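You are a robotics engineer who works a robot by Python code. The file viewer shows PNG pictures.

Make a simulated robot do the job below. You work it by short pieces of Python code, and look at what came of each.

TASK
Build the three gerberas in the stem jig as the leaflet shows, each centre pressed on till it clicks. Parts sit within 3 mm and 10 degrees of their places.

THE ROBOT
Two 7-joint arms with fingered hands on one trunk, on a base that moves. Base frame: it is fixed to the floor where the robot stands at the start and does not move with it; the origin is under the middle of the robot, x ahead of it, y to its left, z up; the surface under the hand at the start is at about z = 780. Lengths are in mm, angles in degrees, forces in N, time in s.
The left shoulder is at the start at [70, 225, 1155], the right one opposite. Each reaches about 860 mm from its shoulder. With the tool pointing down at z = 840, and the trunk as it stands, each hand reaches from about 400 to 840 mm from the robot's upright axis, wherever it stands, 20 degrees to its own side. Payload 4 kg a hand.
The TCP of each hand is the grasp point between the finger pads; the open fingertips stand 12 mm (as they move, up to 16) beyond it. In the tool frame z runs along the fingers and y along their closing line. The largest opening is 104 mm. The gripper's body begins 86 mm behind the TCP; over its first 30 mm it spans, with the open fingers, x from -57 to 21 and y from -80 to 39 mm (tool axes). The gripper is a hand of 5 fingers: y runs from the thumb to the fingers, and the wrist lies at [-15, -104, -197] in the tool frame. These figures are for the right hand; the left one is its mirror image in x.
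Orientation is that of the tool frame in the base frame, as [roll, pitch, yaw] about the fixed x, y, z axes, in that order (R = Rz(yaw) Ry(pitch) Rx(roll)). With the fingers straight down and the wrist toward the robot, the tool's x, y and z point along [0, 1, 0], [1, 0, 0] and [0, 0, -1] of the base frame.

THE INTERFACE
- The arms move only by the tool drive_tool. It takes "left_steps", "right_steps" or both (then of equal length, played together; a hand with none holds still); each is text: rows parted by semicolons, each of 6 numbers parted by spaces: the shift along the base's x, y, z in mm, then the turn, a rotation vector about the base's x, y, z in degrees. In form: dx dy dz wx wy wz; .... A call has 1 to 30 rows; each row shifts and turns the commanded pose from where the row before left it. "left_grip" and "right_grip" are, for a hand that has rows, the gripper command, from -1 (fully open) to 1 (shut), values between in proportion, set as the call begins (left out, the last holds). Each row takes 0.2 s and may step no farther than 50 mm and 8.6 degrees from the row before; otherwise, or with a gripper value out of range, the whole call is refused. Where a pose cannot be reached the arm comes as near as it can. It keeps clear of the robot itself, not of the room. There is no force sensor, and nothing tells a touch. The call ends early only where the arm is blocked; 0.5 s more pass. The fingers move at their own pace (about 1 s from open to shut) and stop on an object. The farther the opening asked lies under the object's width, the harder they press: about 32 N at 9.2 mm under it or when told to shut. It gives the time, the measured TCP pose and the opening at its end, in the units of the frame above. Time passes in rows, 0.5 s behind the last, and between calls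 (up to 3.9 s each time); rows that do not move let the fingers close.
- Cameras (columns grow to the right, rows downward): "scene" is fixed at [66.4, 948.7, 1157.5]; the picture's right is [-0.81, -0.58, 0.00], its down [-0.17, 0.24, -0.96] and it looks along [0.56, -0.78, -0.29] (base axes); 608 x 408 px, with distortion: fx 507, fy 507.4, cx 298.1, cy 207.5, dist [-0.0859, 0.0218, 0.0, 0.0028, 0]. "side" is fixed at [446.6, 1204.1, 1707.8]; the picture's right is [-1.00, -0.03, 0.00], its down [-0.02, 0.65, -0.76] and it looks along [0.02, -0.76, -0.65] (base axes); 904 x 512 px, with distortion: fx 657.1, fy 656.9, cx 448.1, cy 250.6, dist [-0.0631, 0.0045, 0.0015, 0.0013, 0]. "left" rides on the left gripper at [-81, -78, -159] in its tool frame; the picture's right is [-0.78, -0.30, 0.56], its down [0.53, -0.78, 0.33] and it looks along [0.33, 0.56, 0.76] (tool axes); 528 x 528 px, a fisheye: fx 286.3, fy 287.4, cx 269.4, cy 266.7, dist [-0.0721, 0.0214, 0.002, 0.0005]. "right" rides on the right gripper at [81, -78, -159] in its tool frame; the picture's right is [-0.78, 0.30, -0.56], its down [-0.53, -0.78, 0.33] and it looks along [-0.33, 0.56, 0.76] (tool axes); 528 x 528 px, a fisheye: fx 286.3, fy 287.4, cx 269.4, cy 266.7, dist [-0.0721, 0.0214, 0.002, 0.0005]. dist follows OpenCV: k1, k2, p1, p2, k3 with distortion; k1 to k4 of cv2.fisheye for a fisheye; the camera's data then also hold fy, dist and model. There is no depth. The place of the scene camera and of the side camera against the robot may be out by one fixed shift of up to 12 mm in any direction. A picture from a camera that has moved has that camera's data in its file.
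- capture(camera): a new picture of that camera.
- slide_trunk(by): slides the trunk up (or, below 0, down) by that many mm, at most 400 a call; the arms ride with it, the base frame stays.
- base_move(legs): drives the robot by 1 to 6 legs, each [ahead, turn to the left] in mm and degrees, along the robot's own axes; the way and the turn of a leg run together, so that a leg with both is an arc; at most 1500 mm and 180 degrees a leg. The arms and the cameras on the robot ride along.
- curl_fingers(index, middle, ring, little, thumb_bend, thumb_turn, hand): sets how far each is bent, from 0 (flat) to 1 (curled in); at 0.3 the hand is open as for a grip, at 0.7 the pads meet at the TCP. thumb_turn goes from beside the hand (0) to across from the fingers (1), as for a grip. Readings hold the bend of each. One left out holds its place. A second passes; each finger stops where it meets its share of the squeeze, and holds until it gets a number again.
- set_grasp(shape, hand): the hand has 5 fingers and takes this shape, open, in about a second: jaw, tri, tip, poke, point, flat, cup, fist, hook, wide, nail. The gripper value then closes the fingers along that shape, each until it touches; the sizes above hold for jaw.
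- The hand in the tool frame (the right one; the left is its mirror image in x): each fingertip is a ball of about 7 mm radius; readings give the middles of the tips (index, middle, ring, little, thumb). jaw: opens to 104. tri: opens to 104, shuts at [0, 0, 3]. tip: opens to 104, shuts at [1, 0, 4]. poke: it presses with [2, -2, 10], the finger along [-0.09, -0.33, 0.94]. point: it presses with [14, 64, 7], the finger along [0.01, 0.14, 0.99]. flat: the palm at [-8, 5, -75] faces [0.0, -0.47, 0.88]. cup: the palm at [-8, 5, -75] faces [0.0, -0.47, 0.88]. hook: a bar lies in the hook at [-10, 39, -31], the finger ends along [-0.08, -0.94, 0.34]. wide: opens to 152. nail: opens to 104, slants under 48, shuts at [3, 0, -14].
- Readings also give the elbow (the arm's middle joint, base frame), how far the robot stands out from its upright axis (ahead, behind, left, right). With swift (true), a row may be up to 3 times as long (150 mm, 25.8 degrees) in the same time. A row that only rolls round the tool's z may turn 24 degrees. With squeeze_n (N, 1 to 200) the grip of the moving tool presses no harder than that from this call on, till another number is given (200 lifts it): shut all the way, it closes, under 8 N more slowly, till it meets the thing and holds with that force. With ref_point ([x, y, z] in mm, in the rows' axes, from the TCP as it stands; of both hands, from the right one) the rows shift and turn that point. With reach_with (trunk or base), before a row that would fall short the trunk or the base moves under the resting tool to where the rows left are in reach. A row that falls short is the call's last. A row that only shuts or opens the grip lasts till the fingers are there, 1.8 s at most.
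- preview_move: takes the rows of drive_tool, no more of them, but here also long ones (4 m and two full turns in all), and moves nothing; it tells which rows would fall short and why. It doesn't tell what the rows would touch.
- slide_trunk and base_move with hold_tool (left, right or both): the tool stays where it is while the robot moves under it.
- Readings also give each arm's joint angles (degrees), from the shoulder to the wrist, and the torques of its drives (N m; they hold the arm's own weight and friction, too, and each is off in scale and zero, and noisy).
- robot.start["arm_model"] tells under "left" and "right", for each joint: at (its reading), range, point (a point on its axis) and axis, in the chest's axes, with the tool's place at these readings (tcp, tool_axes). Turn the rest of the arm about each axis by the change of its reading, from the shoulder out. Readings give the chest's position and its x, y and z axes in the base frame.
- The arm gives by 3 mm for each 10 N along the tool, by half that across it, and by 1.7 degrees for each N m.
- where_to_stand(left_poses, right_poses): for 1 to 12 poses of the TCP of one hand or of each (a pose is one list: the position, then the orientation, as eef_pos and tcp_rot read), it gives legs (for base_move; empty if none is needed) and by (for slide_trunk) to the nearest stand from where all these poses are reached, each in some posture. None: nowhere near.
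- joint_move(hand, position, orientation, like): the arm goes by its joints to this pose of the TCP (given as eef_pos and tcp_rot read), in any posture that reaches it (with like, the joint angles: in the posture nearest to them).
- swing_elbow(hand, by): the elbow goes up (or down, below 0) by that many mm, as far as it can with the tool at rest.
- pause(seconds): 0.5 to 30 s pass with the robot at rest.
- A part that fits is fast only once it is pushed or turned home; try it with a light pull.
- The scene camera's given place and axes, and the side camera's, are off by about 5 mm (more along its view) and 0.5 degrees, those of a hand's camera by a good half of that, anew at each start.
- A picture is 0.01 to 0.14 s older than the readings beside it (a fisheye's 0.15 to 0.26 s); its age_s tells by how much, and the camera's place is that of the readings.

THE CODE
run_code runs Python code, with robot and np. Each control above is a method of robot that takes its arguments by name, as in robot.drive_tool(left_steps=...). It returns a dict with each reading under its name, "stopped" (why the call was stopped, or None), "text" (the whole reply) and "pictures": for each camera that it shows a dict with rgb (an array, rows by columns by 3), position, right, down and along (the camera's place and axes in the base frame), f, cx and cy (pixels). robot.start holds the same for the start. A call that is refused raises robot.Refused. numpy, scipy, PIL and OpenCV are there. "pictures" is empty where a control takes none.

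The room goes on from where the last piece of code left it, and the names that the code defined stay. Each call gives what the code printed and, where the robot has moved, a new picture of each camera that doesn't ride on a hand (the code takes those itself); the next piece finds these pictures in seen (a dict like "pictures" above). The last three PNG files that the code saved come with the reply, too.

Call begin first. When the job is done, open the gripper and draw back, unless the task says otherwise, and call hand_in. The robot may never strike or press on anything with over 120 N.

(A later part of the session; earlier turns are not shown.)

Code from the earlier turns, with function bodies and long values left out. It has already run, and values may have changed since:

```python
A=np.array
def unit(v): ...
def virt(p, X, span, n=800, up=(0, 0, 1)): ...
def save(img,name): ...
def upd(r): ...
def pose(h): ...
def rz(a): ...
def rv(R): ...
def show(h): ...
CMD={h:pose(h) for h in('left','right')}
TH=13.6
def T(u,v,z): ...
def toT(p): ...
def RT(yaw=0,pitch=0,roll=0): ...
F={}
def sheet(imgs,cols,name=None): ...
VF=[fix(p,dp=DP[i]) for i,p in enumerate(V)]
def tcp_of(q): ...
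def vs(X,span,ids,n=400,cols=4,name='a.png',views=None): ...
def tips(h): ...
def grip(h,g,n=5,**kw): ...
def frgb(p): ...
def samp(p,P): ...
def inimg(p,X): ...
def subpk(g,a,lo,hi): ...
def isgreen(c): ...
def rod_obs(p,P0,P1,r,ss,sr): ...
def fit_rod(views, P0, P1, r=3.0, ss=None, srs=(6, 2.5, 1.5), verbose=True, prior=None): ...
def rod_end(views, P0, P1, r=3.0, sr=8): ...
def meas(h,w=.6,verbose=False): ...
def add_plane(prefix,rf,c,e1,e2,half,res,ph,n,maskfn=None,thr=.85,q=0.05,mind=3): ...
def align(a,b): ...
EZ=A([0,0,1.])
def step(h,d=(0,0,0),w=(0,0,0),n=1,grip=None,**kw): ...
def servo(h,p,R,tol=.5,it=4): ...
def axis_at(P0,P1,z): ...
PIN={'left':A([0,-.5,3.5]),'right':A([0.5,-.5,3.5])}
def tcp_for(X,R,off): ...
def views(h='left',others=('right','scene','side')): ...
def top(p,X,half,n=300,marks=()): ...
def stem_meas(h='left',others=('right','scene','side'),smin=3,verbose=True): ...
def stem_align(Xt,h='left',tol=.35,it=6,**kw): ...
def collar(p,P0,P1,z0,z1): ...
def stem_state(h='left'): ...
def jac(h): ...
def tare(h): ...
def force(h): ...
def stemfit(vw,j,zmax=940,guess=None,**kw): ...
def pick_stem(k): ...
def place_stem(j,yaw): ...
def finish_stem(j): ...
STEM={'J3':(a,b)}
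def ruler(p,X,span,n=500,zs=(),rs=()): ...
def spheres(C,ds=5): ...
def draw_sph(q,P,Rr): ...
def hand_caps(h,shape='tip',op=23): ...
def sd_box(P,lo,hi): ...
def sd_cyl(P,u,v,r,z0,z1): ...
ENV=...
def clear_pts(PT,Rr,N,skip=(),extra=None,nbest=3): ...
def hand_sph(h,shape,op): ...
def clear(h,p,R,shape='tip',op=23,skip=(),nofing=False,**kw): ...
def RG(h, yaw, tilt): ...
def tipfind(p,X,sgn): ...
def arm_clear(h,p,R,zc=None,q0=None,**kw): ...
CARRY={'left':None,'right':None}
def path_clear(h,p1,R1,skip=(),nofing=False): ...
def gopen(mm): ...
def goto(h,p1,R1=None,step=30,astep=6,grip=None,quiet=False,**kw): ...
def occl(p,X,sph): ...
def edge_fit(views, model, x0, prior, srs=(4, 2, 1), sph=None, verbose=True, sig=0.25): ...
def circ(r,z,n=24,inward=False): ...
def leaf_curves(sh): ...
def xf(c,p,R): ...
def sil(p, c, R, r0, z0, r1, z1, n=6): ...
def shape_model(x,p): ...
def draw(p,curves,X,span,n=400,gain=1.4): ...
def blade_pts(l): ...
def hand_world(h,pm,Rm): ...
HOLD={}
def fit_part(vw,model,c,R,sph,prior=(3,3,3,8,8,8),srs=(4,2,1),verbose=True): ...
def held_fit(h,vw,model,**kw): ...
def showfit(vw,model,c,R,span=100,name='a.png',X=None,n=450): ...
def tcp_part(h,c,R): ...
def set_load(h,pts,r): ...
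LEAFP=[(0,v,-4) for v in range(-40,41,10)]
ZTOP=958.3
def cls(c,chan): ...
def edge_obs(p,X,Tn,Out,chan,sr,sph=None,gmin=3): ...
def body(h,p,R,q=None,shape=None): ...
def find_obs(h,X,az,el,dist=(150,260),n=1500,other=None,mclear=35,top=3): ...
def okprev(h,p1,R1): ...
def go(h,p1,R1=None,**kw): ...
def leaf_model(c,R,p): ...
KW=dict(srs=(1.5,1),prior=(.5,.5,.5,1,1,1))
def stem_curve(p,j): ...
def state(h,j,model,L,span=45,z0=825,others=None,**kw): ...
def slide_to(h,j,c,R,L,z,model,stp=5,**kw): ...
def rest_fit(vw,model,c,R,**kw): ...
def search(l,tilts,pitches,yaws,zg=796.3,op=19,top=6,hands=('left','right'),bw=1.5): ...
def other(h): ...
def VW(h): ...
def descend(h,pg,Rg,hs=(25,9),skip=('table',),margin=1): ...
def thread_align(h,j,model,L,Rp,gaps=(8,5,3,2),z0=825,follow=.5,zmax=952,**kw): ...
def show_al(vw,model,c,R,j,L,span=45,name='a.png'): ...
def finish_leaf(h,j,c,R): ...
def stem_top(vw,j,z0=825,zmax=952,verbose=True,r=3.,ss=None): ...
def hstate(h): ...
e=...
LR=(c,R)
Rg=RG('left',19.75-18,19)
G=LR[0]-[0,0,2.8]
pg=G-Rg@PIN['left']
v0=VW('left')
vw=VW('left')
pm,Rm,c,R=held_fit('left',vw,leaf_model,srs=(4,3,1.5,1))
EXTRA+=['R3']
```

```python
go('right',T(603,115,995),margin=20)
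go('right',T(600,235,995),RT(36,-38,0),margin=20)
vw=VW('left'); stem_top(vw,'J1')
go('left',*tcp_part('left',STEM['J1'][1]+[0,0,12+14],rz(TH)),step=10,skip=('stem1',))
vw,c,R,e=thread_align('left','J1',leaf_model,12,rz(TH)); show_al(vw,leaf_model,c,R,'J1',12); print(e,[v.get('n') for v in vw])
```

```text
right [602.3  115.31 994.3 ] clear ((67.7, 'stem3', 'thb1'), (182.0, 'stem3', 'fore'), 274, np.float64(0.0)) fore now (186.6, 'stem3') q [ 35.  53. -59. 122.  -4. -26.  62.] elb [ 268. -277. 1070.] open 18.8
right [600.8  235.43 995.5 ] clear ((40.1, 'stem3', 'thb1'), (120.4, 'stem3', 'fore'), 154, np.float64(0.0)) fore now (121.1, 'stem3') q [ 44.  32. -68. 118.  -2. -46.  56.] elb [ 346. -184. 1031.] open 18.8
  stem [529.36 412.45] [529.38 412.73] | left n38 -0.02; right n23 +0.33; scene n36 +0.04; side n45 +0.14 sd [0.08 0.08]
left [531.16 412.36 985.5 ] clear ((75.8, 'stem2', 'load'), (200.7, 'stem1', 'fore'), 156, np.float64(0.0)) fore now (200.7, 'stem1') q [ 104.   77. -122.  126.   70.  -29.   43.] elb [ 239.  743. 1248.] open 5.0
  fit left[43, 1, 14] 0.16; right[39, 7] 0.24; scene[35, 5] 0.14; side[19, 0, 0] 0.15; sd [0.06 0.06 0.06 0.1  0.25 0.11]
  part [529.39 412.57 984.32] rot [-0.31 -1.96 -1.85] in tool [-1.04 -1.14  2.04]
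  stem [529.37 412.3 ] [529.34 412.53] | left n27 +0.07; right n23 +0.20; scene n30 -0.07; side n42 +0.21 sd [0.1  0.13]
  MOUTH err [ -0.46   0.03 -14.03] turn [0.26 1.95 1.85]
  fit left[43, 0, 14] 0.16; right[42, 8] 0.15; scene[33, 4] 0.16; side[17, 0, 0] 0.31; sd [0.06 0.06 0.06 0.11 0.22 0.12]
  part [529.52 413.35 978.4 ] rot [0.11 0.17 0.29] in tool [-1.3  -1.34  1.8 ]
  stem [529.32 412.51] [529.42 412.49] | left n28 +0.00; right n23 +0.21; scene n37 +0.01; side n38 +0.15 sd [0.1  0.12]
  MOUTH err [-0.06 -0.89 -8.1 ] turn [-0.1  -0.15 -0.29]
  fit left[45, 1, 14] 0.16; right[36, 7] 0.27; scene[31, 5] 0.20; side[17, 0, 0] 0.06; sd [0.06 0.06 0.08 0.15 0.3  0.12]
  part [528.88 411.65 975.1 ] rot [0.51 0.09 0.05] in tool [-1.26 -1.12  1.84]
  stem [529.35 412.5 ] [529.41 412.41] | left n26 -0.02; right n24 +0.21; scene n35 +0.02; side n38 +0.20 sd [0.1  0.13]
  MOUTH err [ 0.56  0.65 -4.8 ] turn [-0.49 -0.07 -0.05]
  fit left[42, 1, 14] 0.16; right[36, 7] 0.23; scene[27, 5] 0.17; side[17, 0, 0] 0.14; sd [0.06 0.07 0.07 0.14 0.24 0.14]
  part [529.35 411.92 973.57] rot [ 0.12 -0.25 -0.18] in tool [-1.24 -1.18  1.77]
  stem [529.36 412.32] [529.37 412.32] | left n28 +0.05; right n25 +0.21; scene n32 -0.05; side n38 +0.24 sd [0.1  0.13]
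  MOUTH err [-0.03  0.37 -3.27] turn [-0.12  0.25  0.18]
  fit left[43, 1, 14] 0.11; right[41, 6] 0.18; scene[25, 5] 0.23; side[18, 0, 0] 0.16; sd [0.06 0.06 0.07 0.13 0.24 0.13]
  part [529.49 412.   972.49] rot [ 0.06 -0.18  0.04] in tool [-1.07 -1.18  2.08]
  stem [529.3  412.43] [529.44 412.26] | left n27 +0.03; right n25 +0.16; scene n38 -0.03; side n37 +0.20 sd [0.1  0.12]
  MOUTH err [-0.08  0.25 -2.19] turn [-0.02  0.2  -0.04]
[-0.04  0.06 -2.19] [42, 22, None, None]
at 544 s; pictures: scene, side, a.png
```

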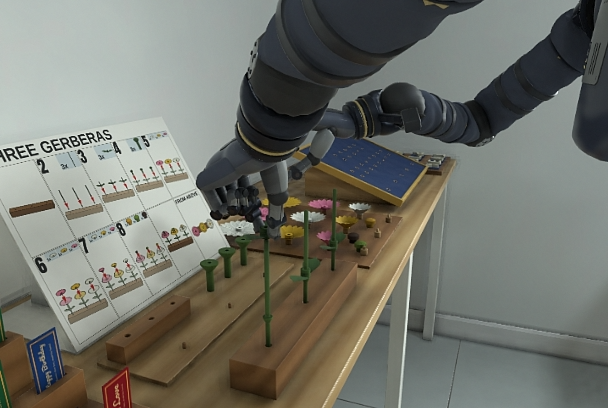

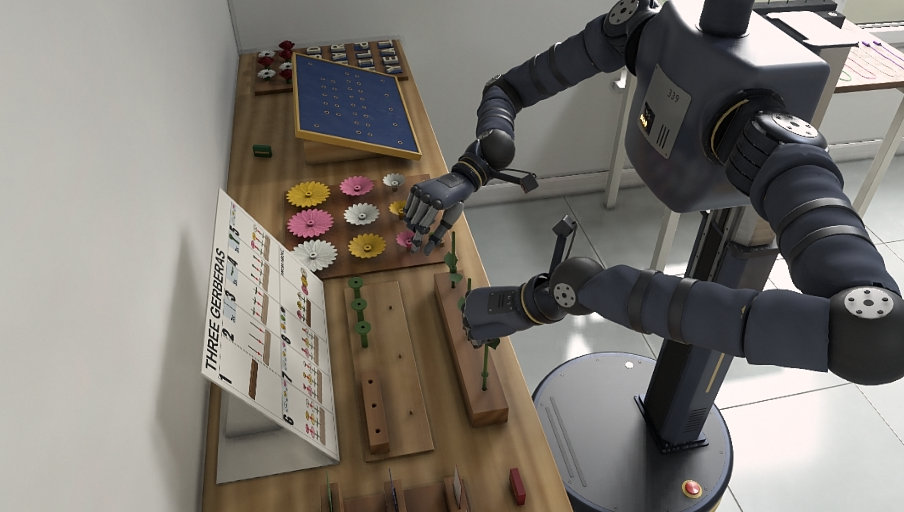

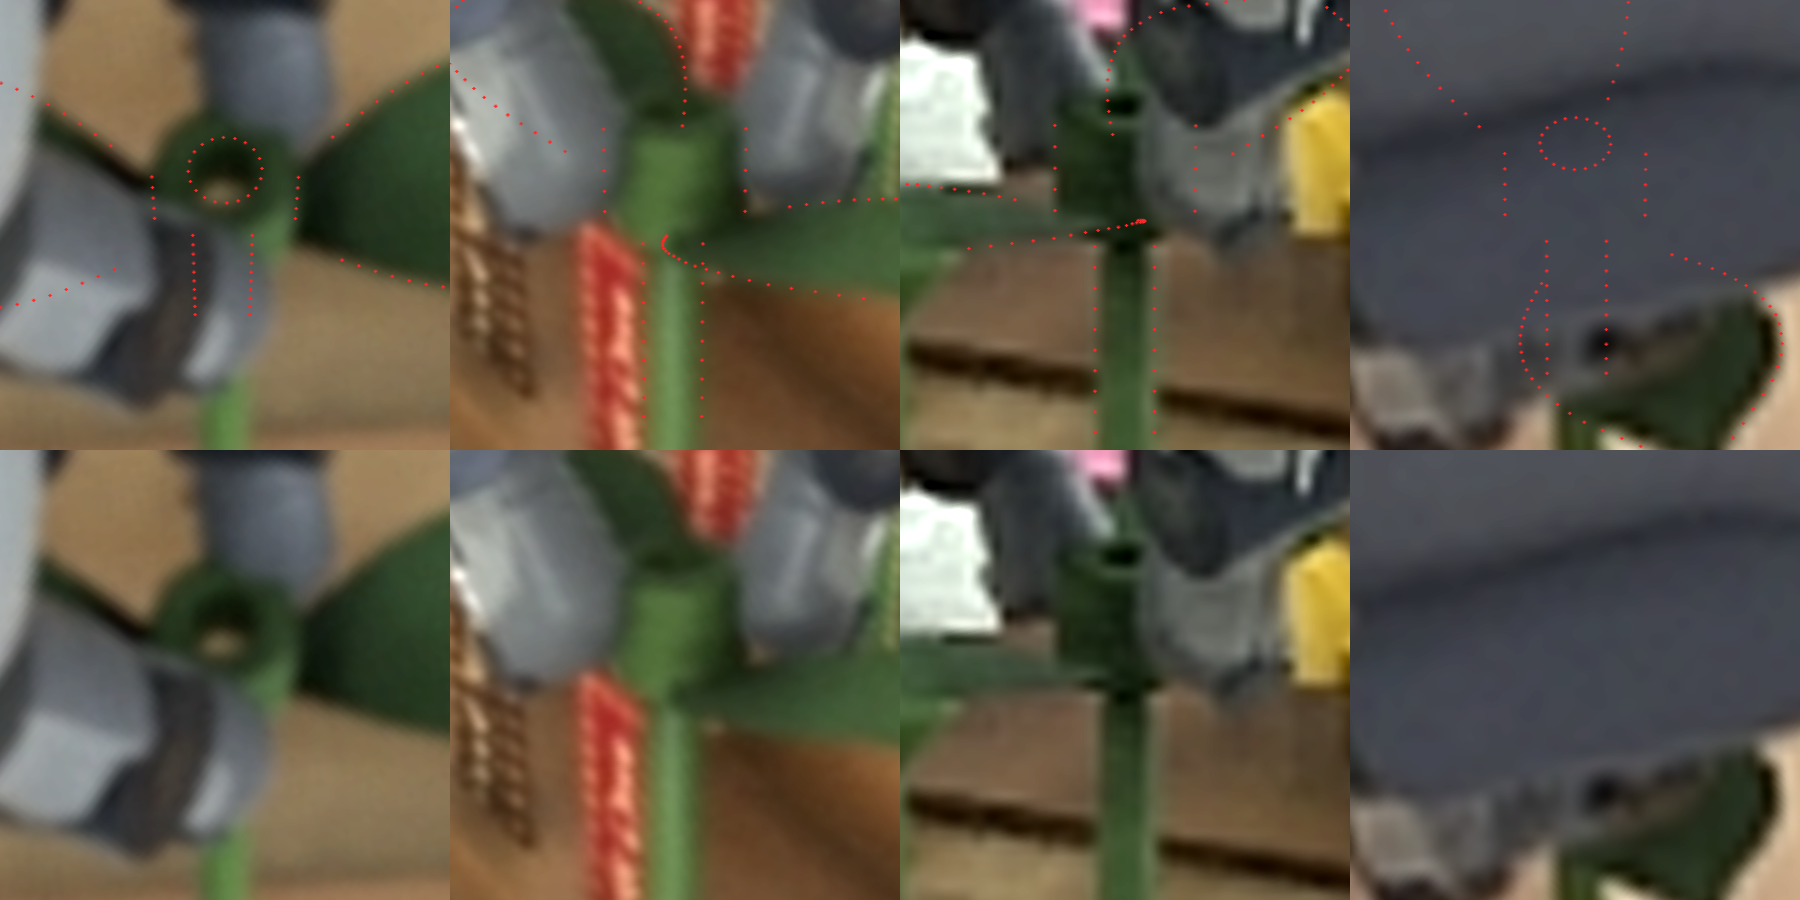

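```python
def enter(h,j,model,L,e,depth=4.5,**kw):
    c0=HOLD[h][0].copy(); tare(h); step(h,e*[1,1,0]+[0,0,-1],n=1); step(h,(0,0,e[2]+1-depth),n=6)
    vw,c,R=state(h,j,model,L,**kw); sl=np.linalg.norm(HOLD[h][0]-c0); f=force(h); bz=(c-R[:,2]*L)[2]
    print('slip',round(sl,2))
    if sl>1.3 or f[2]>2.8 or bz>ZTOP-depth+1.6: raise RuntimeError('may not have entered')
    return vw,c,R
vw,c,R=enter('left','J1',leaf_model,12,e)
finish_leaf('left','J1',c,R)
```

```text
fit left[44, 1, 19] 0.18; right[49, 6] 0.19; scene[15, 5] 0.24; side[16, 0, 0] 0.17; sd [0.06 0.07 0.07 0.15 0.25 0.14]
  part [529.97 412.54 965.18] rot [ 0.11  0.25 -0.04] in tool [-1.12 -1.14  1.9 ]
  stem [529.43 412.48] [530.39 412.46] | left n24 -0.04; right n25 +0.17; scene n41 -0.02; side n33 +0.21 sd [0.09 0.14]
  mouth z 953.2 off [ 0.44 -0.1 ] force [ 1.25 -0.73 -1.01]
slip 0.2
clear ((8.0, 'stem1', np.str_('thb1')), (170.9, 'cards', 'fore'), 158, np.float64(0.0))
  fit left[44, 1, 1] 0.15; right[52, 7] 0.24; scene[20, 5] 0.13; side[14, 0, 0] 0.12; sd [0.07 0.07 0.08 0.15 0.26 0.15]
  part [528.99 412.35 947.62] rot [0.28 0.01 0.4 ] in tool [-1.23 -1.1   2.1 ]
  stem [529.19 412.49] [529.56 412.06] | left n9 -0.23; right n25 +0.13; scene n32 +0.03; side n23 +0.16 sd [0.1  0.17]
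  mouth z 935.6 off [ 0.51 -0.28] force [ 0.6  -0.34  0.18]
clear ((7.6, 'stem1', np.str_('mid1')), (135.8, 'cards', 'fore'), 162, np.float64(0.0))
  fit left[42, 1, 1] 0.17; right[50, 6, 1] 0.30; scene[36, 5] 0.18; side[9, 0, 0] 0.08; sd [0.06 0.07 0.08 0.17 0.3  0.13]
  part [528.59 412.33 907.28] rot [ 0.12 -0.22  0.13] in tool [-1.32 -1.2   1.66]
  stem [529.18 412.33] [529.76 411.34] | left n10 +0.15; right n12 +0.04; scene n16 -0.10; side n12 +0.31 sd [0.24 0.39]
  mouth z 895.3 off [ 0.86 -0.57] force [ 7.17 -6.94 -8.11]
clear ((6.6, 'stem1', np.str_('palm0')), (111.9, 'cards', 'fore'), 167, np.float64(0.0))
  fit left[42, 1, 0] 0.18; right[46, 6, 3] 0.23; scene[33, 5] 0.15; side[6, 0, 0] 0.19; sd [0.07 0.06 0.1  0.19 0.32 0.15]
  part [529.73 413.29 878.01] rot [0.36 0.24 0.34] in tool [-1.24 -1.2   1.83]
  stem [529.23 413.3 ] [529.56 416.01] | scene n13 -0.05; side n2 +0.01 sd [1.25 1.43]
  mouth z 866.0 off [-0.34  0.84] force [ 10.31  -9.31 -11.04]
  fit left[42, 1, 1] 0.17; right[52, 5, 2] 0.28; scene[38, 5] 0.20; side[6, 0, 0] 0.16; sd [0.07 0.07 0.11 0.21 0.34 0.14]
  part [529.28 412.44 872.36] rot [ 0.59 -0.66  0.5 ] in tool [-1.22 -1.1   2.14]
  stem [529.66 411.93] [532.09 408.14] | right n3 -0.07; scene n13 -0.02 sd [0.81 0.93]
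  mouth z 860.4 off [ 0.95 -1.74] force [ 10.23  -9.61 -11.7 ]
left open 23.4 bend [0.61, 0.93, 0.95, 0.96, 0.61, 1.0] tips [[0.3, 18.1, 3.9], [9.3, -3.6, -46.0], [25.5, -7.3, -54.6], [36.8, -8.6, -62.1], [-0.1, -19.0, 3.3]]
left [535.2 426.1 986.1] clear ((6.9, 'stem1', 'thb2'), (143.6, 'cards', 'fore'), 163, np.float64(0.0)) fore now (202.3, 'cards') q [ 102.   77. -119.  124.   74.  -31.   40.] elb [ 236.  745. 1248.] open 23.4
  fit left[84, 2, 1] 0.26; right[76, 10, 3] 0.15; scene[70, 9] 0.15; side[81, 10, 17] 0.09; sd [0.04 0.06 0.06 0.14 0.27 0.08]
  rest [529.51 412.02 871.82] rot [0.35 0.43 0.64]
  stem [529.11 412.09] [529.59 411.89] | left n39 +0.01; right n15 +0.20; scene n40 -0.05; side n7 +0.27 sd [0.1  0.08]
at 560 s; pictures: scene, side, a.png, b.png
```

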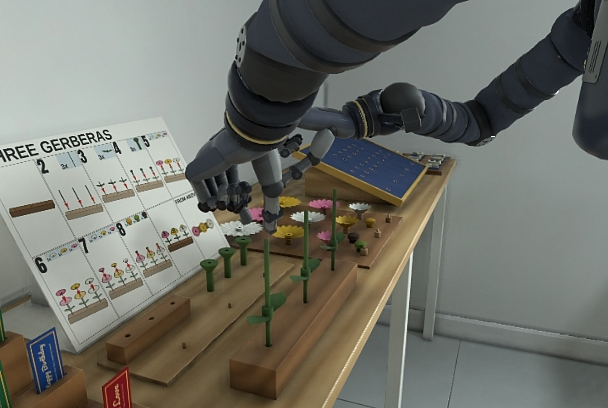

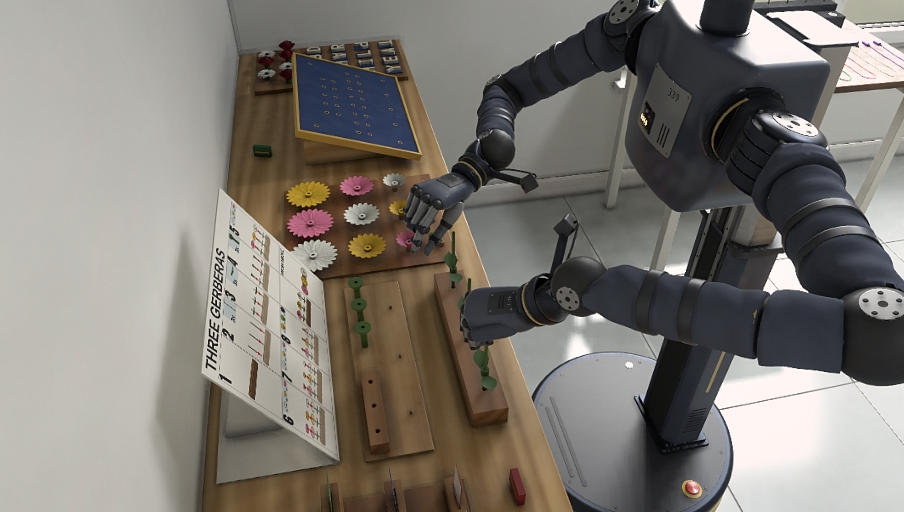

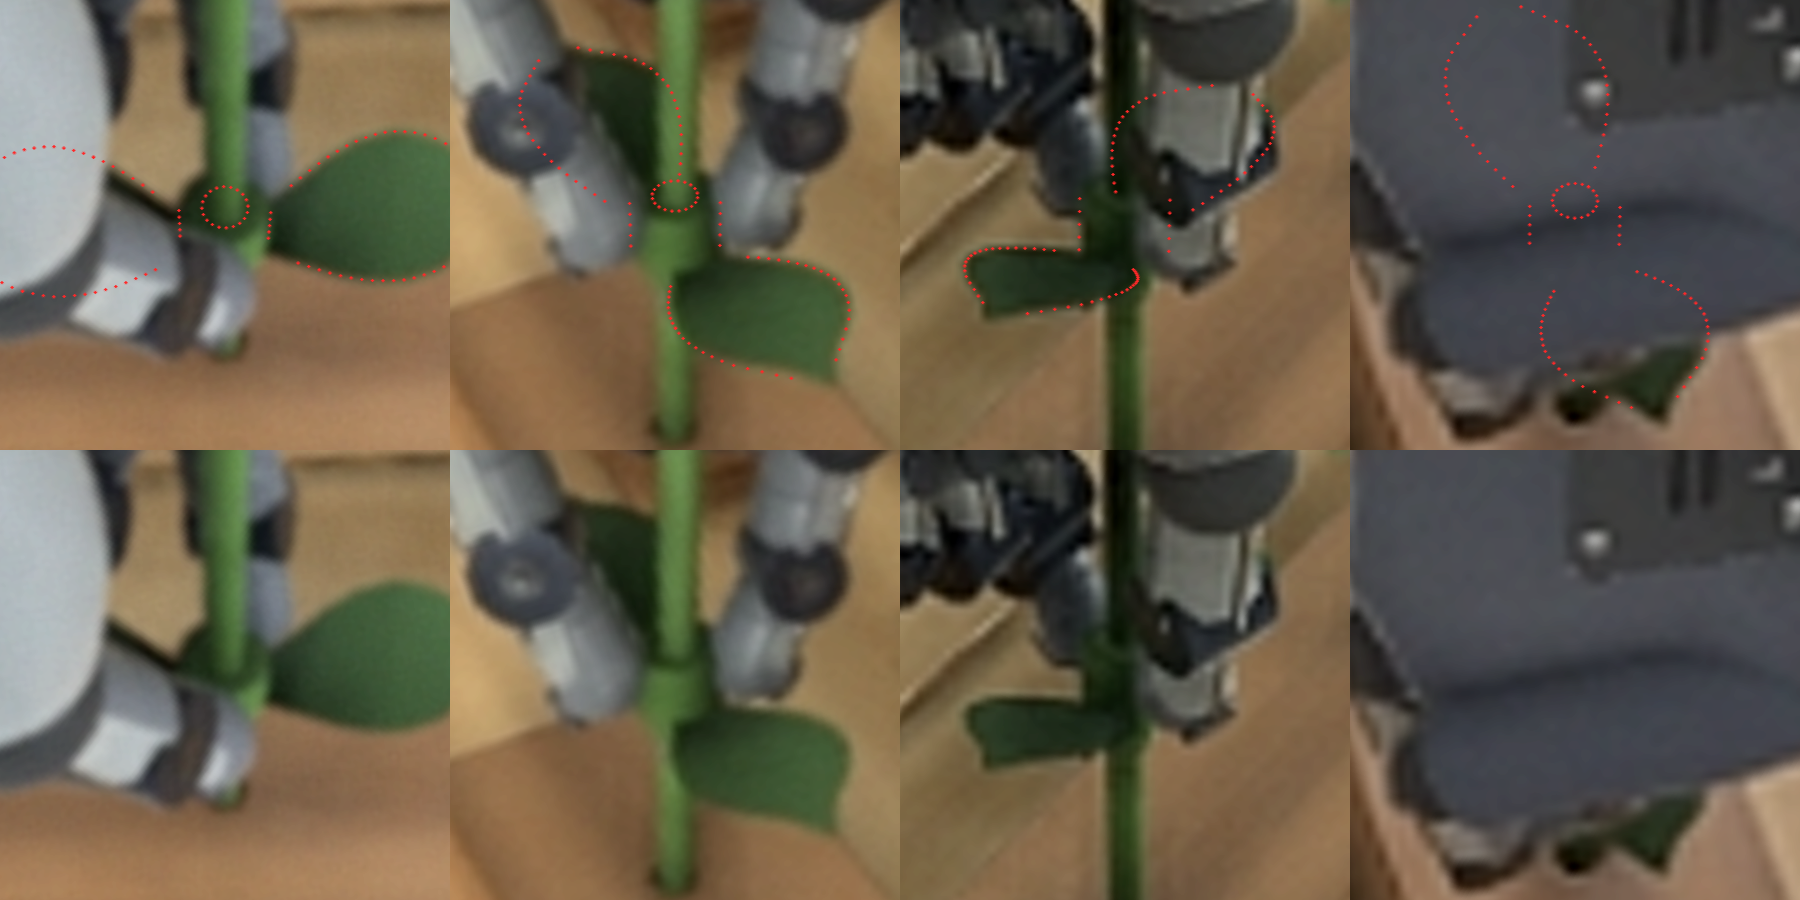

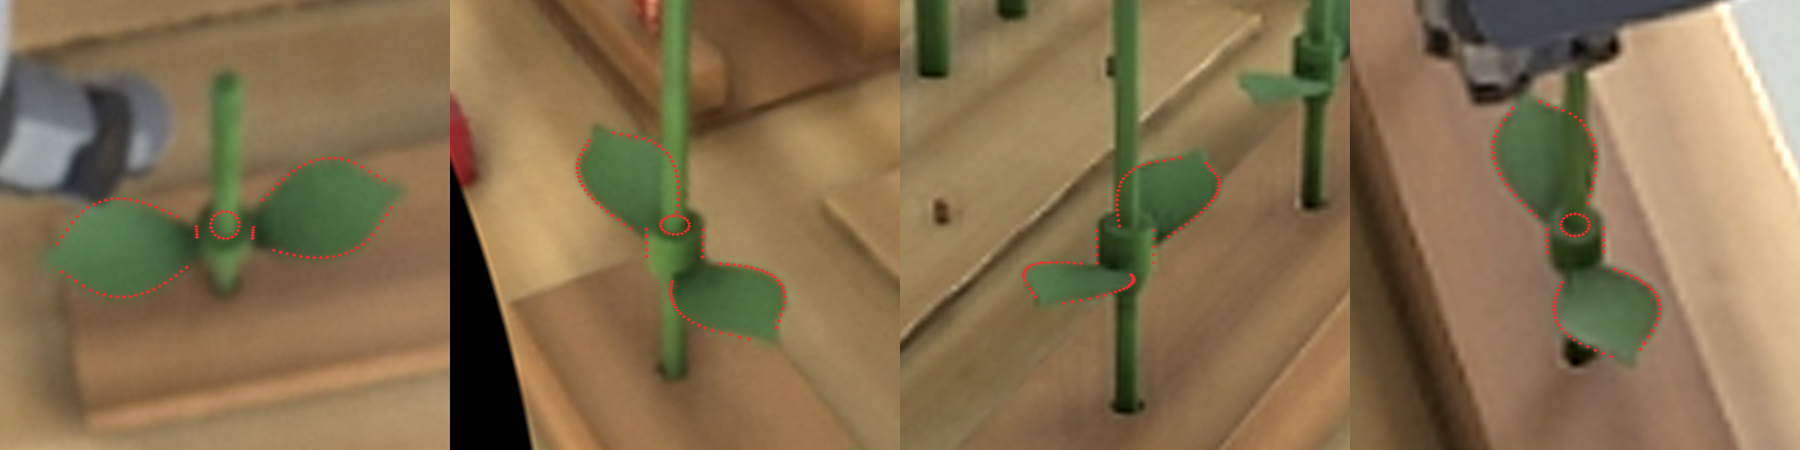

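```python
def arc_sil(p,c,R,r,z,side,n=28):
    # the far (side=1) or near (side=-1) half of a circle, as an outline
    X,Tn,Out=xf(circ(r,z,n),c,R); v=c-p['position']; v=unit(v-R[:,2]*(v@R[:,2])); m=(Out@v)*side>-.05
    return X,Tn,Out*m[:,None]
def calyx_model(c,R,p,sh=None):
    rr,rt,z1,z2=CSH if sh is None else sh
    el=(p['position']-c)@R[:,2]/np.linalg.norm(p['position']-c)
    o=[arc_sil(p,c,R,rr,0,1)+('green',1),sil(p,c,R,rt,-24,rt,-48,10)+('green',1),arc_sil(p,c,R,rt,-50,-1,12)+('green',.7)]
    if el>.6: o+=[arc_sil(p,c,R,rr,z1,-1)+('green',1),xf(circ(3.5,0,20,True),c,R)+('lum',.8)]
    if el<.45: o+=[sil(p,c,R,rr*.85+rt*.15,z1*.85+z2*.15,rr*.2+rt*.8,z1*.2+z2*.8,5)+('green',.7)]
    return o
CSH=A([15,6,-3,-15.])
def cm(x,p): return sum([calyx_model(F['C'+k]+np.r_[x[4+2*i:6+2*i],x[10]],rz(TH),p,x[:4]) for i,k in enumerate('123')],[])
x,O=edge_fit([VF[i] for i in(0,1,4,5,8,11,12,14,15,18,19,22,23)],cm,np.r_[CSH,np.zeros(7)],np.full(11,3.),srs=(2,1.5,1),verbose=False); print(x); CSH=x[:4]
CP={k:F['C'+k]+np.r_[x[4+2*i:6+2*i],x[10]] for i,k in enumerate('123')}
_=sheet([draw(VF[i],cm(x,VF[i]),F['C2']-[0,0,22],75) for i in(0,1,11,22,23,5,12,18)],4,'a.png')
```

```text
[ 14.64   6.01  -3.12 -14.07   0.46   0.47   0.5    0.43   0.46   0.41  -0.29]
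at 560 s; pictures: a.png
```

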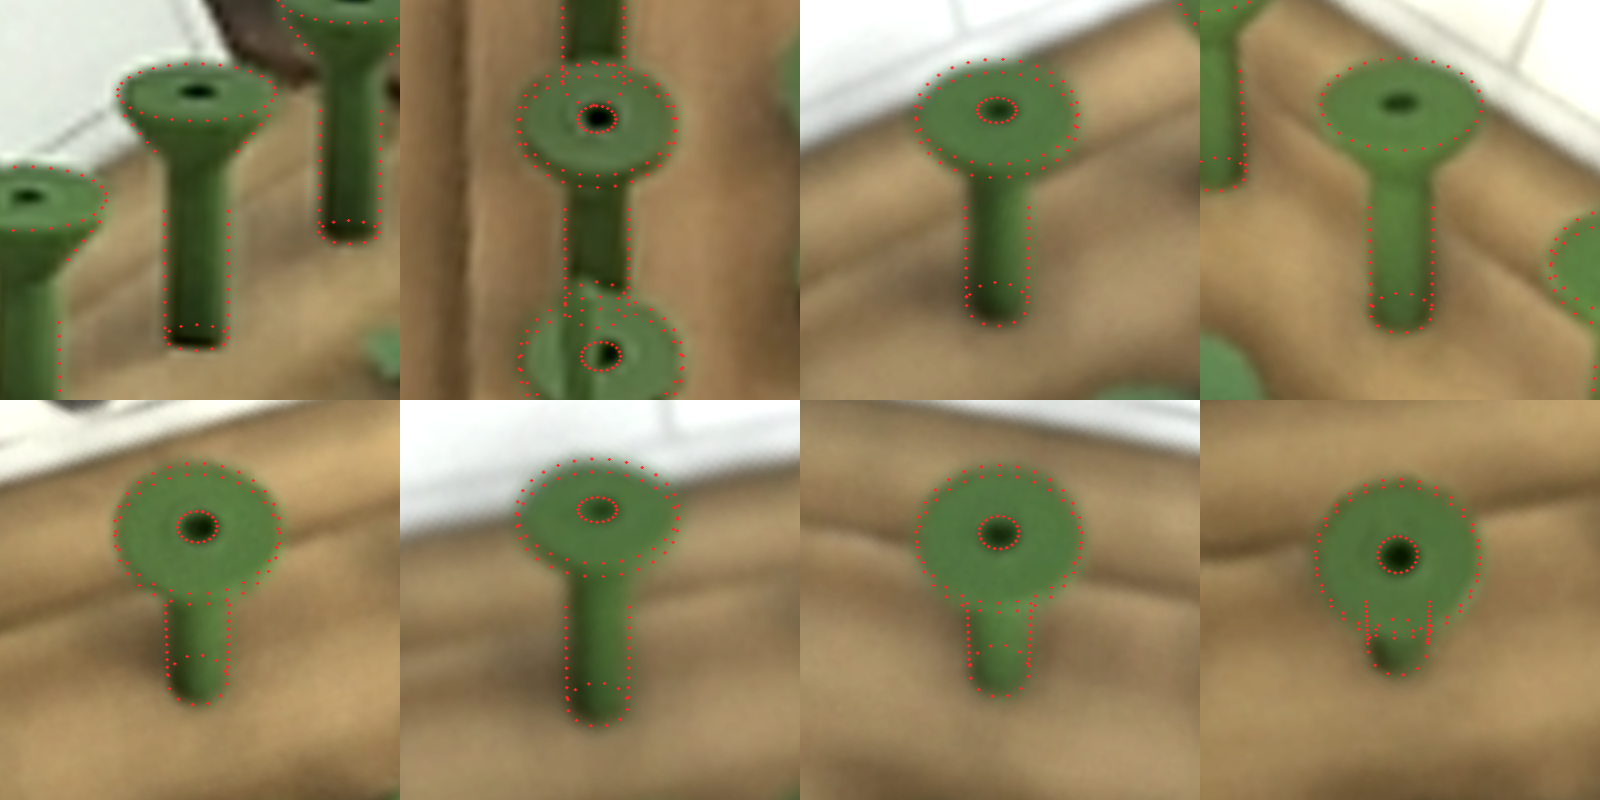

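```python
def calyx_model(c,R,p,sh=None):
    rr,rt,z1,z2=CSH if sh is None else sh
    el=(p['position']-c)@R[:,2]/np.linalg.norm(p['position']-c)
    o=[arc_sil(p,c,R,rr,0,1)+('green',1),sil(p,c,R,rt,-24,rt,-48,12)+('green',1),arc_sil(p,c,R,rt,-50,-1,12)+('green',.7)]
    if el>.6: o+=[arc_sil(p,c,R,rr,z1,-1)+('green',1),xf(circ(3.5,0,20,True),c-[.46,.45,0],R)+('lum',.5)]
    if el<.45: o+=[sil(p,c,R,rr*.85+rt*.15,z1*.85+z2*.15,rr*.2+rt*.8,z1*.2+z2*.8,5)+('green',.7)]
    return o
go('left',T(545,440,1050),step=20)
go('left',T(560,600,1060),RT(-45,-15))
go('right',T(620,130,1040),RT(35,-10,0))
upd(robot.set_grasp(shape='tri',hand='right')); grip('right',gopen(42))
r=upd(robot.swing_elbow(hand='right',by=150)); show('right')
TRI={'right':A([0,-.5,3.8])}
def tri_pose(h,X,r,R):
    # centre of a round thing of radius r between the three tips
    return X-R@(TRI[h]+[0,((r+6)-np.sqrt((r+6)**2-9.3**2))/2,0])
Rg=RT(35); G=CP['3']-[0,0,2]; pg=tri_pose('right',G,14.7,Rg)
go('right',pg+[0,0,150],Rg); go('right',pg+[0,0,60],Rg)
descend('right',pg,Rg,hs=(22,),skip=('table','C3','C3t'))
v0=VW('right'); _=sheet([virt(p,G-[0,0,10],90,450) for p in v0],4,'a.png'); print(tips('right'))
```

```text
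left [ 545.86  440.39 1049.8 ] clear ((31.9, 'stem1', 'thb2'), (230.9, 'cards', 'fore'), 170, np.float64(0.0)) fore now (259.3, 'cards') q [ 108.   80. -112.  122.   88.  -41.   31.] elb [ 223.  745. 1255.] open 23.4
left [ 560.5   600.85 1059.5 ] clear ((89.8, 'stem1', 'thb2'), (257.9, 'cards', 'fore'), 208, np.float64(0.0)) fore now (256.3, 'cards') q [ 105.   92. -107.  102.  126.  -48.  -50.] elb [ 158.  759. 1234.] open 23.4
right [ 621.5   130.01 1040.1 ] clear ((56.2, 'stem3', 'thb1'), (156.1, 'stem3', 'fore'), 353, np.float64(0.0)) fore now (236.5, 'blue') q [ 70.  42. -70. 114.  53. -62.  36.] elb [ 383. -236. 1155.] open 18.8
right open 42.0 bend [0.54, 0.54, 0.95, 0.96, 0.54, 1.0] tips [[8.3, 28.7, 3.3], [-8.8, 27.0, 4.1], [-24.5, -7.4, -54.8], [-37.0, -7.4, -61.3], [-0.6, -29.5, 3.1]]
right t 570.1 pos [572.5, 271.6, 1039.0] rot [169.9, 0.2, 138.6] open 42.3 q [107.5, 41.2, -114.9, 114.2, 56.1, -38.4, 58.3] elb [430.7, -132.5, 1303.9]
right [713.46 127.82 985.9 ] clear ((105.4, 'stem3', 'thb2'), (227.4, 'stem3', 'fore'), 410, np.float64(0.0)) fore now (228.2, 'stem3') q [ 101.   27. -117.   83.   87.  -35.   27.] elb [ 437. -162. 1283.] open 42.3
right [715.04 127.13 897.2 ] clear ((52.7, 'C3', 'idx2'), (159.6, 'stem3', 'fore'), 407, np.float64(0.0)) fore now (160.4, 'stem3') q [  92.   24. -120.   78.   78.  -28.   31.] elb [ 447. -145. 1237.] open 42.3
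right [713.45 128.64 859.2 ] clear ((25.1, 'C2', 'idx2'), (136.2, 'stem3', 'fore'), 412, np.float64(0.0)) fore now (135.4, 'stem3') q [  88.   22. -121.   75.   75.  -24.   33.] elb [ 451. -134. 1215.] open 42.3
  servo [ 0.95 -1.38 -0.5 ] [ 0.16  0.17 -0.11] 39
  servo [ 0.14  0.26 -0.4 ] [-0.23 -0.13 -0.11] 40
at grasp, off [ 0.17 -0.08  0.14] force [-1.45 -0.85  1.78]
[[  8.3  28.7   3.3]
 [ -8.8  27.    4.1]
 [-24.5  -7.4 -54.8]
 [-37.   -7.4 -61.3]
 [ -0.6 -29.5   3.1]]
at 577 s; pictures: scene, side, a.png
```

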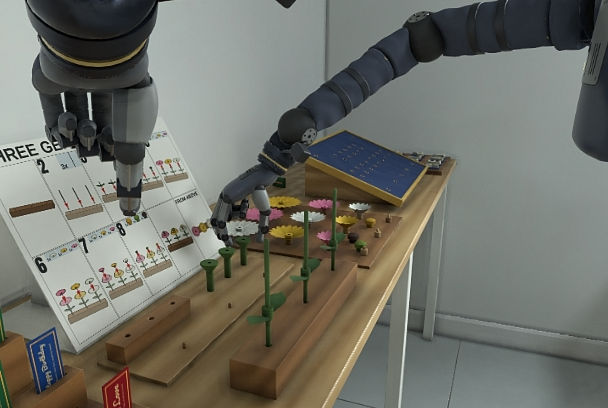

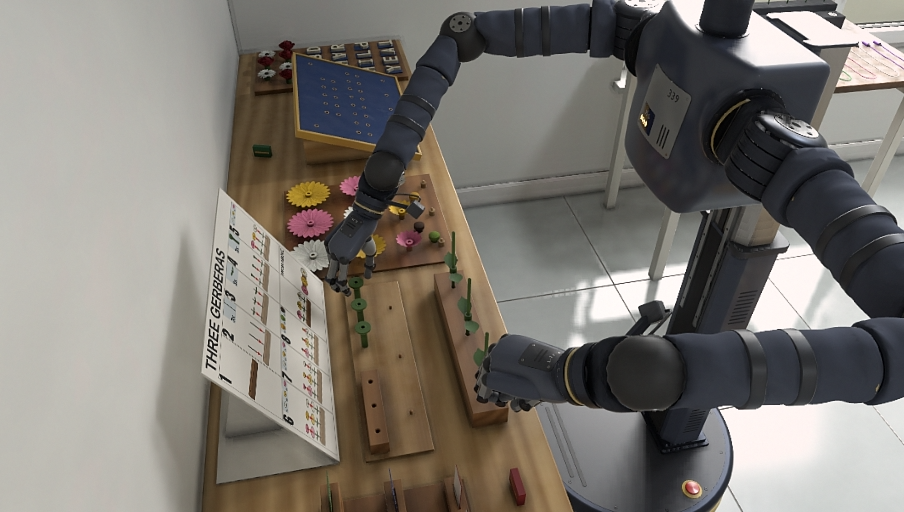

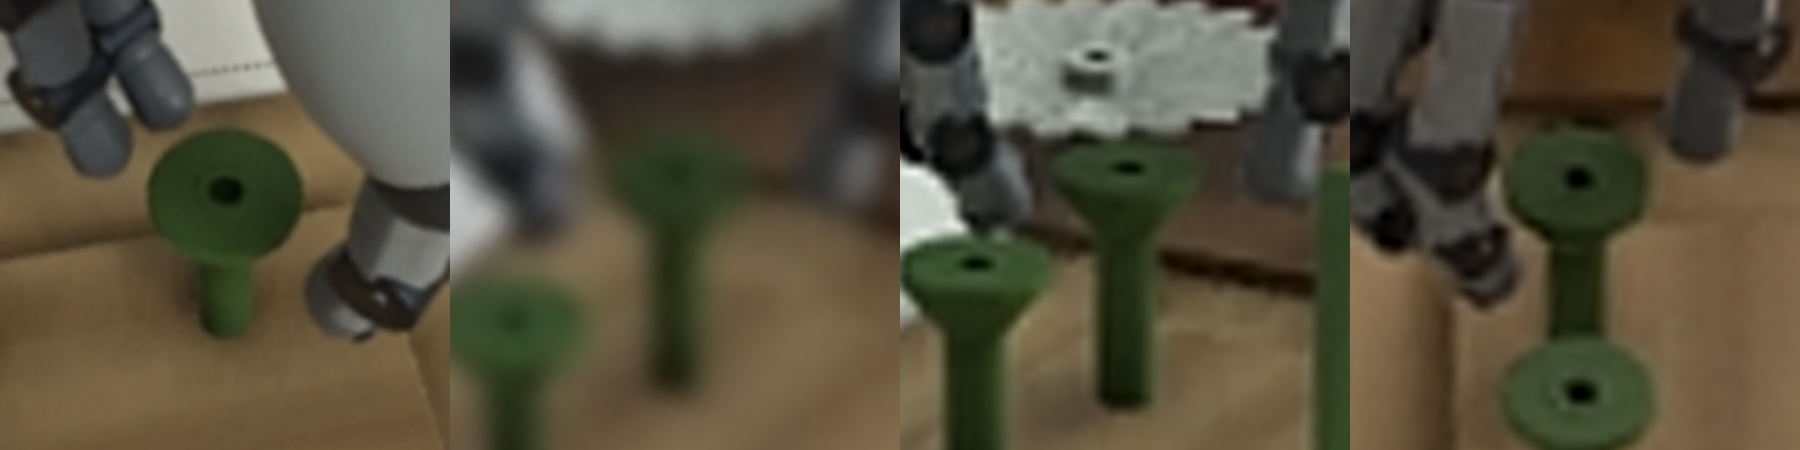

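```python
EXTRA.remove('C3')
pm,Rm=tcp_of(v0[0]); HOLD['right']=(Rm.T@(CP['3']-pm),Rm.T@rz(TH)); print(HOLD['right'][0])
grip('right',1,n=6,squeeze_n=5)
vw=VW('right'); pm,Rm,c,R=held_fit('right',vw,calyx_model,srs=(3,1.5,1),prior=(3,3,3,6,6,.01)); showfit(vw,calyx_model,c,R,90,'b.png',X=c-[0,0,20])
step('right',(0,0,12),n=6); step('right',(0,0,25),n=4)
vw=VW('right'); pm,Rm,c,R=held_fit('right',vw,calyx_model,srs=(4,2,1),prior=(3,3,3,6,6,.01)); showfit(vw,calyx_model,c,R,90,X=c-[0,0,20]); print(tips('right')[[0,1,4]])
```

```text
[0.04 0.4  1.85]
right open 21.1 bend [0.62, 0.61, 1.0, 1.0, 0.61, 1.0] tips [[8.0, 18.3, 4.2], [-8.8, 18.2, 3.1], [-24.5, -5.7, -63.4], [-36.5, -7.1, -68.7], [-0.3, -18.3, 3.5]]
  fit right[12, 23, 4, 8, 20] 0.13; left[7, 22, 0] 0.53; scene[11, 24, 6, 8] 0.19; side[12, 21, 1, 8, 20] 0.12; sd [0.14 0.09 0.15 0.16 0.22 0.01]
  part [714.22 127.11 835.92] rot [0.74 0.52 0.  ] in tool [-0.5  -0.65  1.73]
  fit right[12, 24, 6, 8, 20] 0.19; left[10, 21, 2] 0.36; scene[10, 24, 6, 8] 0.18; side[11, 22, 7, 8, 20] 0.16; sd [0.12 0.09 0.14 0.15 0.22 0.01]
  part [713.65 127.23 872.05] rot [-0.16  1.02  0.02] in tool [-0.38 -0.65  1.7 ]
[[  8.4  16.9   4.1]
 [ -8.8  18.2   3.1]
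 [  1.  -20.9   3.1]]
at 584 s; pictures: scene, side, b.png, a.png
```

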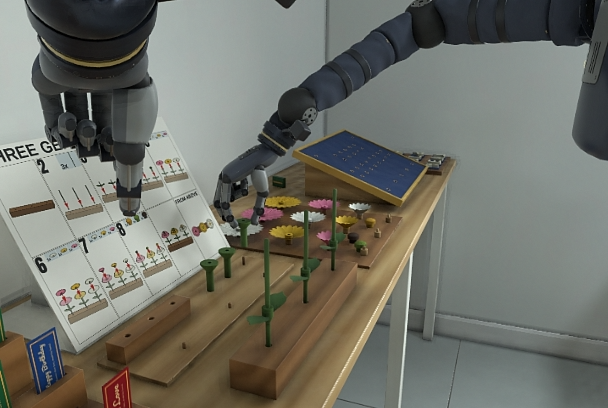

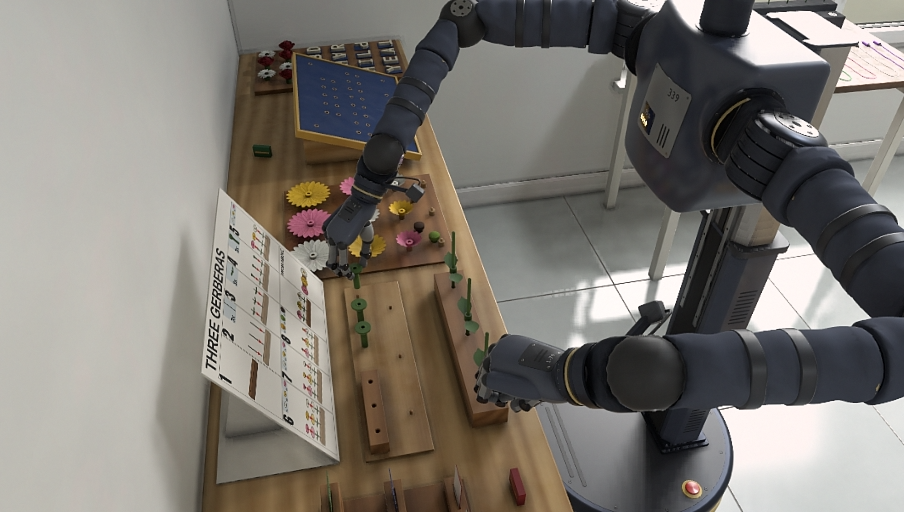

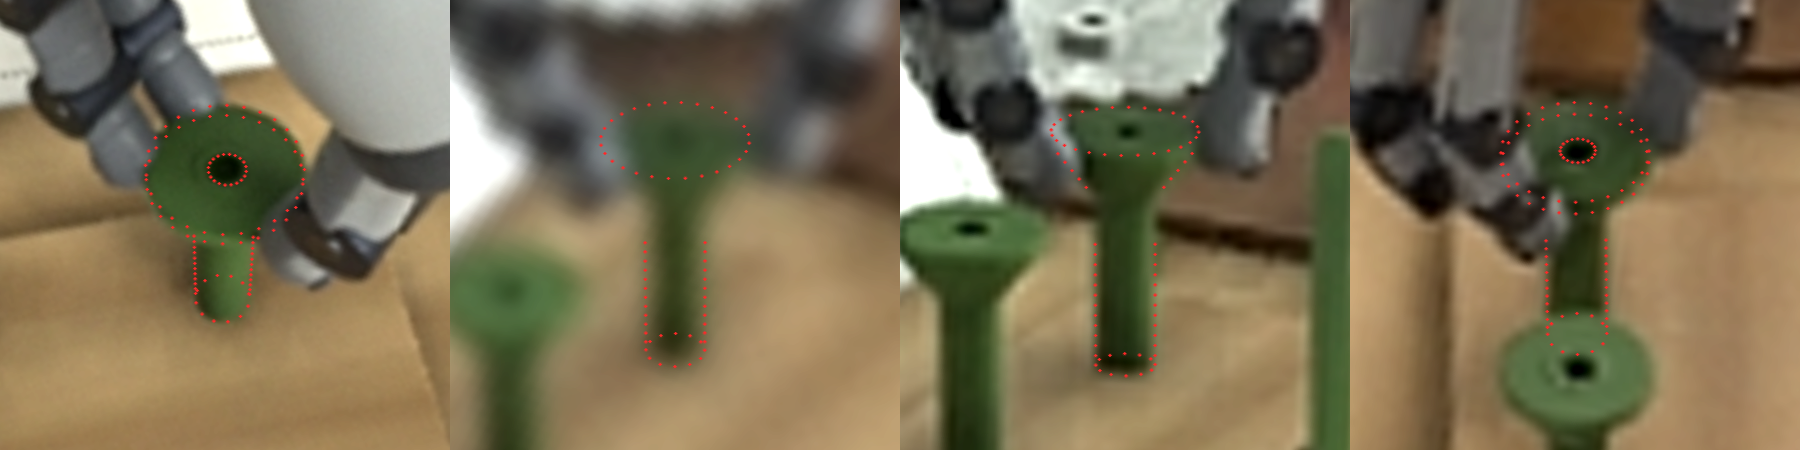

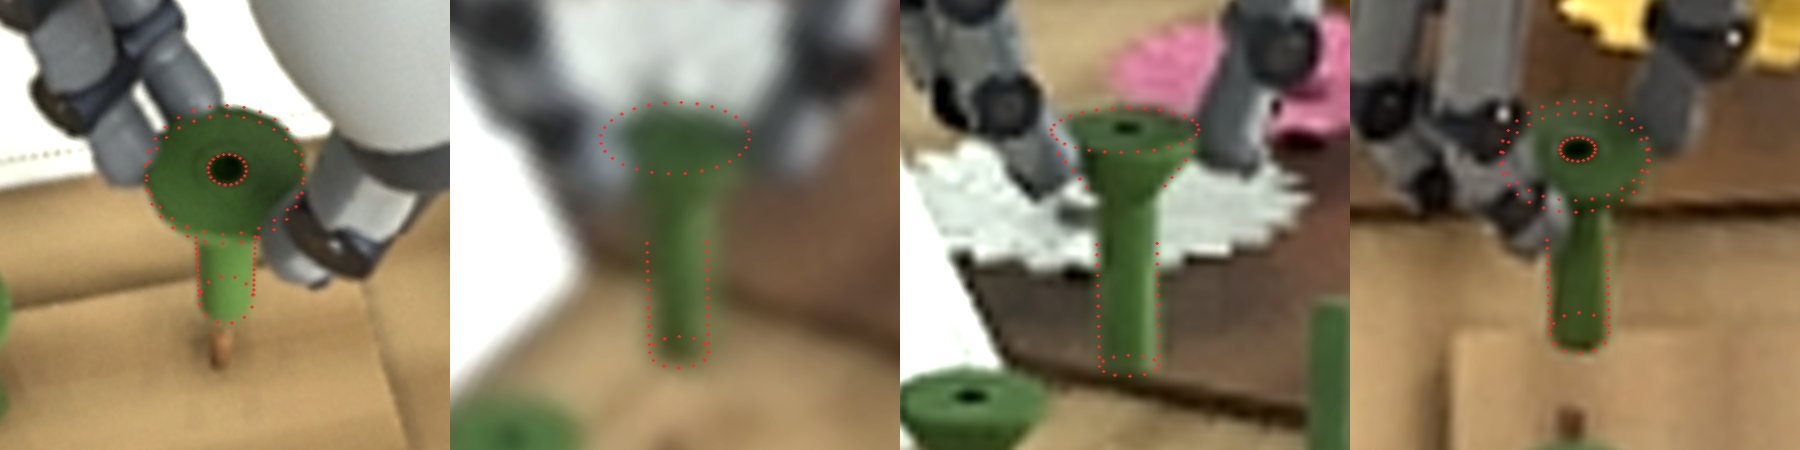

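```python
def stem_ss(zlo,zmax): return np.r_[np.arange(4,28,2.5),np.arange(zlo-820,zmax-820,2.)]
def thread_align(h,j,model,L,Rp,gaps=(8,5,3,2),zlo=877,follow=.7,pre=(),**kw):
    kw=kw or KW; k=0; gi=0; pre=list(pre)
    for i in range(len(gaps)+4):
        vw=VW(h); pm,Rm,c,R=held_fit(h,vw,model,**kw); bot=c-R[:,2]*L
        a,b=stem_top(vw+pre,j,ss=stem_ss(zlo,955)); top_=axis_at(a,b,ZTOP)
        ax=unit(unit(b-a)*follow+EZ*(1-follow)); Rt=align(EZ,ax)@Rp if Rp is not None else align(R[:,2],ax)@R
        W=Rt@R.T; w=rv(W); e=top_-bot; print('  MOUTH err',toT(e),'turn',toT(w))
        if np.linalg.norm(e[:2])>12 or np.linalg.norm(w)>14: raise RuntimeError('big')
        big=np.linalg.norm(e[:2])>1.6 or np.linalg.norm(w)>(1.5 if L<30 else 1.0)
        if big: k=0; g=1
        else: k+=1; g=1/k; W=np.eye(3); w=w*0
        if not big and gi==len(gaps) and k>=2: return vw,c,R,e*[g,g,1]
        d=e*[g,g,1]+[0,0,gaps[min(gi,len(gaps)-1)]]; gi=min(gi+(0 if big and gi>0 else 1),len(gaps))
        step(h,bot+d+W@(pm-bot)-pm,w,n=3)
    raise RuntimeError('no convergence')
def upright(h,yaw):
    # tool orientation near RT(yaw) that holds the part upright -> part orientation
    Rp=RT(yaw)@HOLD[h][1]; return align(Rp[:,2],EZ)@Rp
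KR=dict(srs=(1.5,1),prior=(.6,.6,.6,1,1,.01))
def bring_calyx(j,yaw=35):
    h='right'; set_load(h,[(0,0,z) for z in(-44,-35,-25,-15)],7); Rp=upright(h,yaw)
    go(h,pose(h)[0]*[1,1,0]+[0,0,1035],step=20,skip=('table',))
    go(h,*tcp_part(h,STEM[j][1]+T(45,0,50+25),Rp),step=20)
    pre=VW(h); stem_top(pre,j,ss=stem_ss(877,955))
    go(h,*tcp_part(h,STEM[j][1]+[0,0,50+14],Rp),step=12,skip=('stem'+j[1],))
    vw,c,R,e=thread_align(h,j,calyx_model,50,None,pre=pre[:1],**KR); show_al(vw,calyx_model,c,R,j,50); print(e,[v.get('n') for v in vw])
    return vw,c,R,e
del ENV['C3'],ENV['C3t']
vw,c,R,e=bring_calyx('J3')
```

```text
right [ 712.95  128.25 1034.3 ] clear ((40.1, 'C2', 'load'), (167.4, 'stem3', 'fore'), 398, np.float64(0.0)) fore now (267.4, 'wall') q [ 105.   28. -114.   84.   91.  -40.   24.] elb [ 429. -164. 1306.] open 19.0
right [ 574.2   162.02 1034.2 ] clear ((44.5, 'stem3', 'load'), (240.4, 'stem3', 'fore'), 370, np.float64(0.0)) fore now (242.1, 'stem3') q [ 113.   33. -118.  116.   66.  -44.   62.] elb [ 405. -189. 1341.] open 18.9
  stem [529.34 162.39] [529.24 161.62] | right n20 +0.04; scene n32 -0.06; side n28 +0.06 sd [0.09 0.08]
right [ 531.12  159.59 1023.8 ] clear ((98.0, 'leafJ3', 'load'), (238.6, 'stem3', 'fore'), 370, np.float64(0.0)) fore now (240.0, 'stem3') q [ 112.   34. -118.  126.   58.  -48.   71.] elb [ 402. -199. 1334.] open 19.0
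  fit right[10, 23, 6, 7, 20] 0.12; left[9, 20, 3, 5] 0.32; scene[9, 24, 6, 7] 0.42; side[6, 22, 6] 0.09; sd [0.12 0.08 0.12 0.14 0.2  0.01]
  part [ 530.09  160.22 1023.  ] rot [ 2.12 -0.78 -0.17] in tool [-0.49 -1.02  1.66]
  stem [529.33 162.36] [529.18 161.82] | right n14 -0.14; left n2 +0.26; scene n32 -0.05; side n30 -0.01; right n19 +0.15 sd [0.09 0.06]
  MOUTH err [ -1.59  -0.25 -14.73] turn [-1.96  0.74  0.  ]
  fit right[12, 24, 5, 7, 20] 0.20; left[5, 20, 5, 5] 0.34; scene[9, 24, 6, 7] 0.18; side[8, 22, 6, 8, 20] 0.15; sd [0.12 0.1  0.12 0.17 0.2  0.01]
  part [ 528.32  162.45 1016.57] rot [-0.02 -0.1  -0.2 ] in tool [-0.01 -0.89  1.51]
  stem [529.41 162.25] [529.22 161.79] | right n16 -0.13; scene n31 -0.06; side n26 +0.05; right n20 +0.13 sd [0.09 0.06]
  MOUTH err [ 0.81 -0.65 -8.27] turn [0.15 0.05 0.  ]
  fit right[12, 24, 6, 7, 20] 0.18; left[7, 23, 6, 4] 0.41; scene[9, 24, 6, 7] 0.35; side[9, 21, 6, 7, 20] 0.07; sd [0.12 0.1  0.14 0.16 0.19 0.01]
  part [ 529.1   162.13 1013.78] rot [-0.55 -0.15 -0.18] in tool [ 0.11 -0.62  1.49]
  stem [529.34 162.25] [529.22 161.81] | right n21 -0.14; left n1 -0.25; scene n35 -0.06; side n29 +0.04; right n20 +0.14 sd [0.09 0.06]
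  MOUTH err [-0.02  0.16 -5.48] turn [0.68 0.12 0.  ]
  fit right[11, 24, 6, 7, 20] 0.16; left[7, 24, 6, 6] 0.39; scene[9, 24, 6, 6] 0.41; side[9, 22, 5, 7, 18] 0.12; sd [0.11 0.1  0.12 0.17 0.22 0.01]
  part [ 528.85  162.13 1010.74] rot [-0.2   0.75 -0.19] in tool [-0.49 -0.55  1.8 ]
  stem [529.39 162.27] [529.25 161.87] | right n18 -0.15; left n1 -0.15; scene n32 -0.07; side n27 +0.05; right n20 +0.20 sd [0.09 0.07]
  MOUTH err [ 1.05 -0.09 -2.44] turn [ 0.31 -0.8  -0.  ]
  fit right[11, 24, 5, 7, 20] 0.15; left[6, 24, 3, 4] 0.47; scene[8, 24, 6, 6] 0.34; side[7, 21, 6, 7, 16] 0.07; sd [0.11 0.09 0.13 0.16 0.19 0.01]
  part [ 529.5   161.21 1010.8 ] rot [-0.09  0.52 -0.19] in tool [-0.41 -0.71  1.67]
  stem [529.36 162.27] [529.2  161.92] | right n16 -0.21; scene n32 -0.04; side n27 +0.00; right n18 +0.22 sd [0.09 0.07]
  MOUTH err [ 0.14  0.79 -2.5 ] turn [ 0.19 -0.56 -0.  ]
[-0.01  0.2  -2.5 ] [32, 24, None, None]
at 596 s; pictures: scene, side, a.png
```

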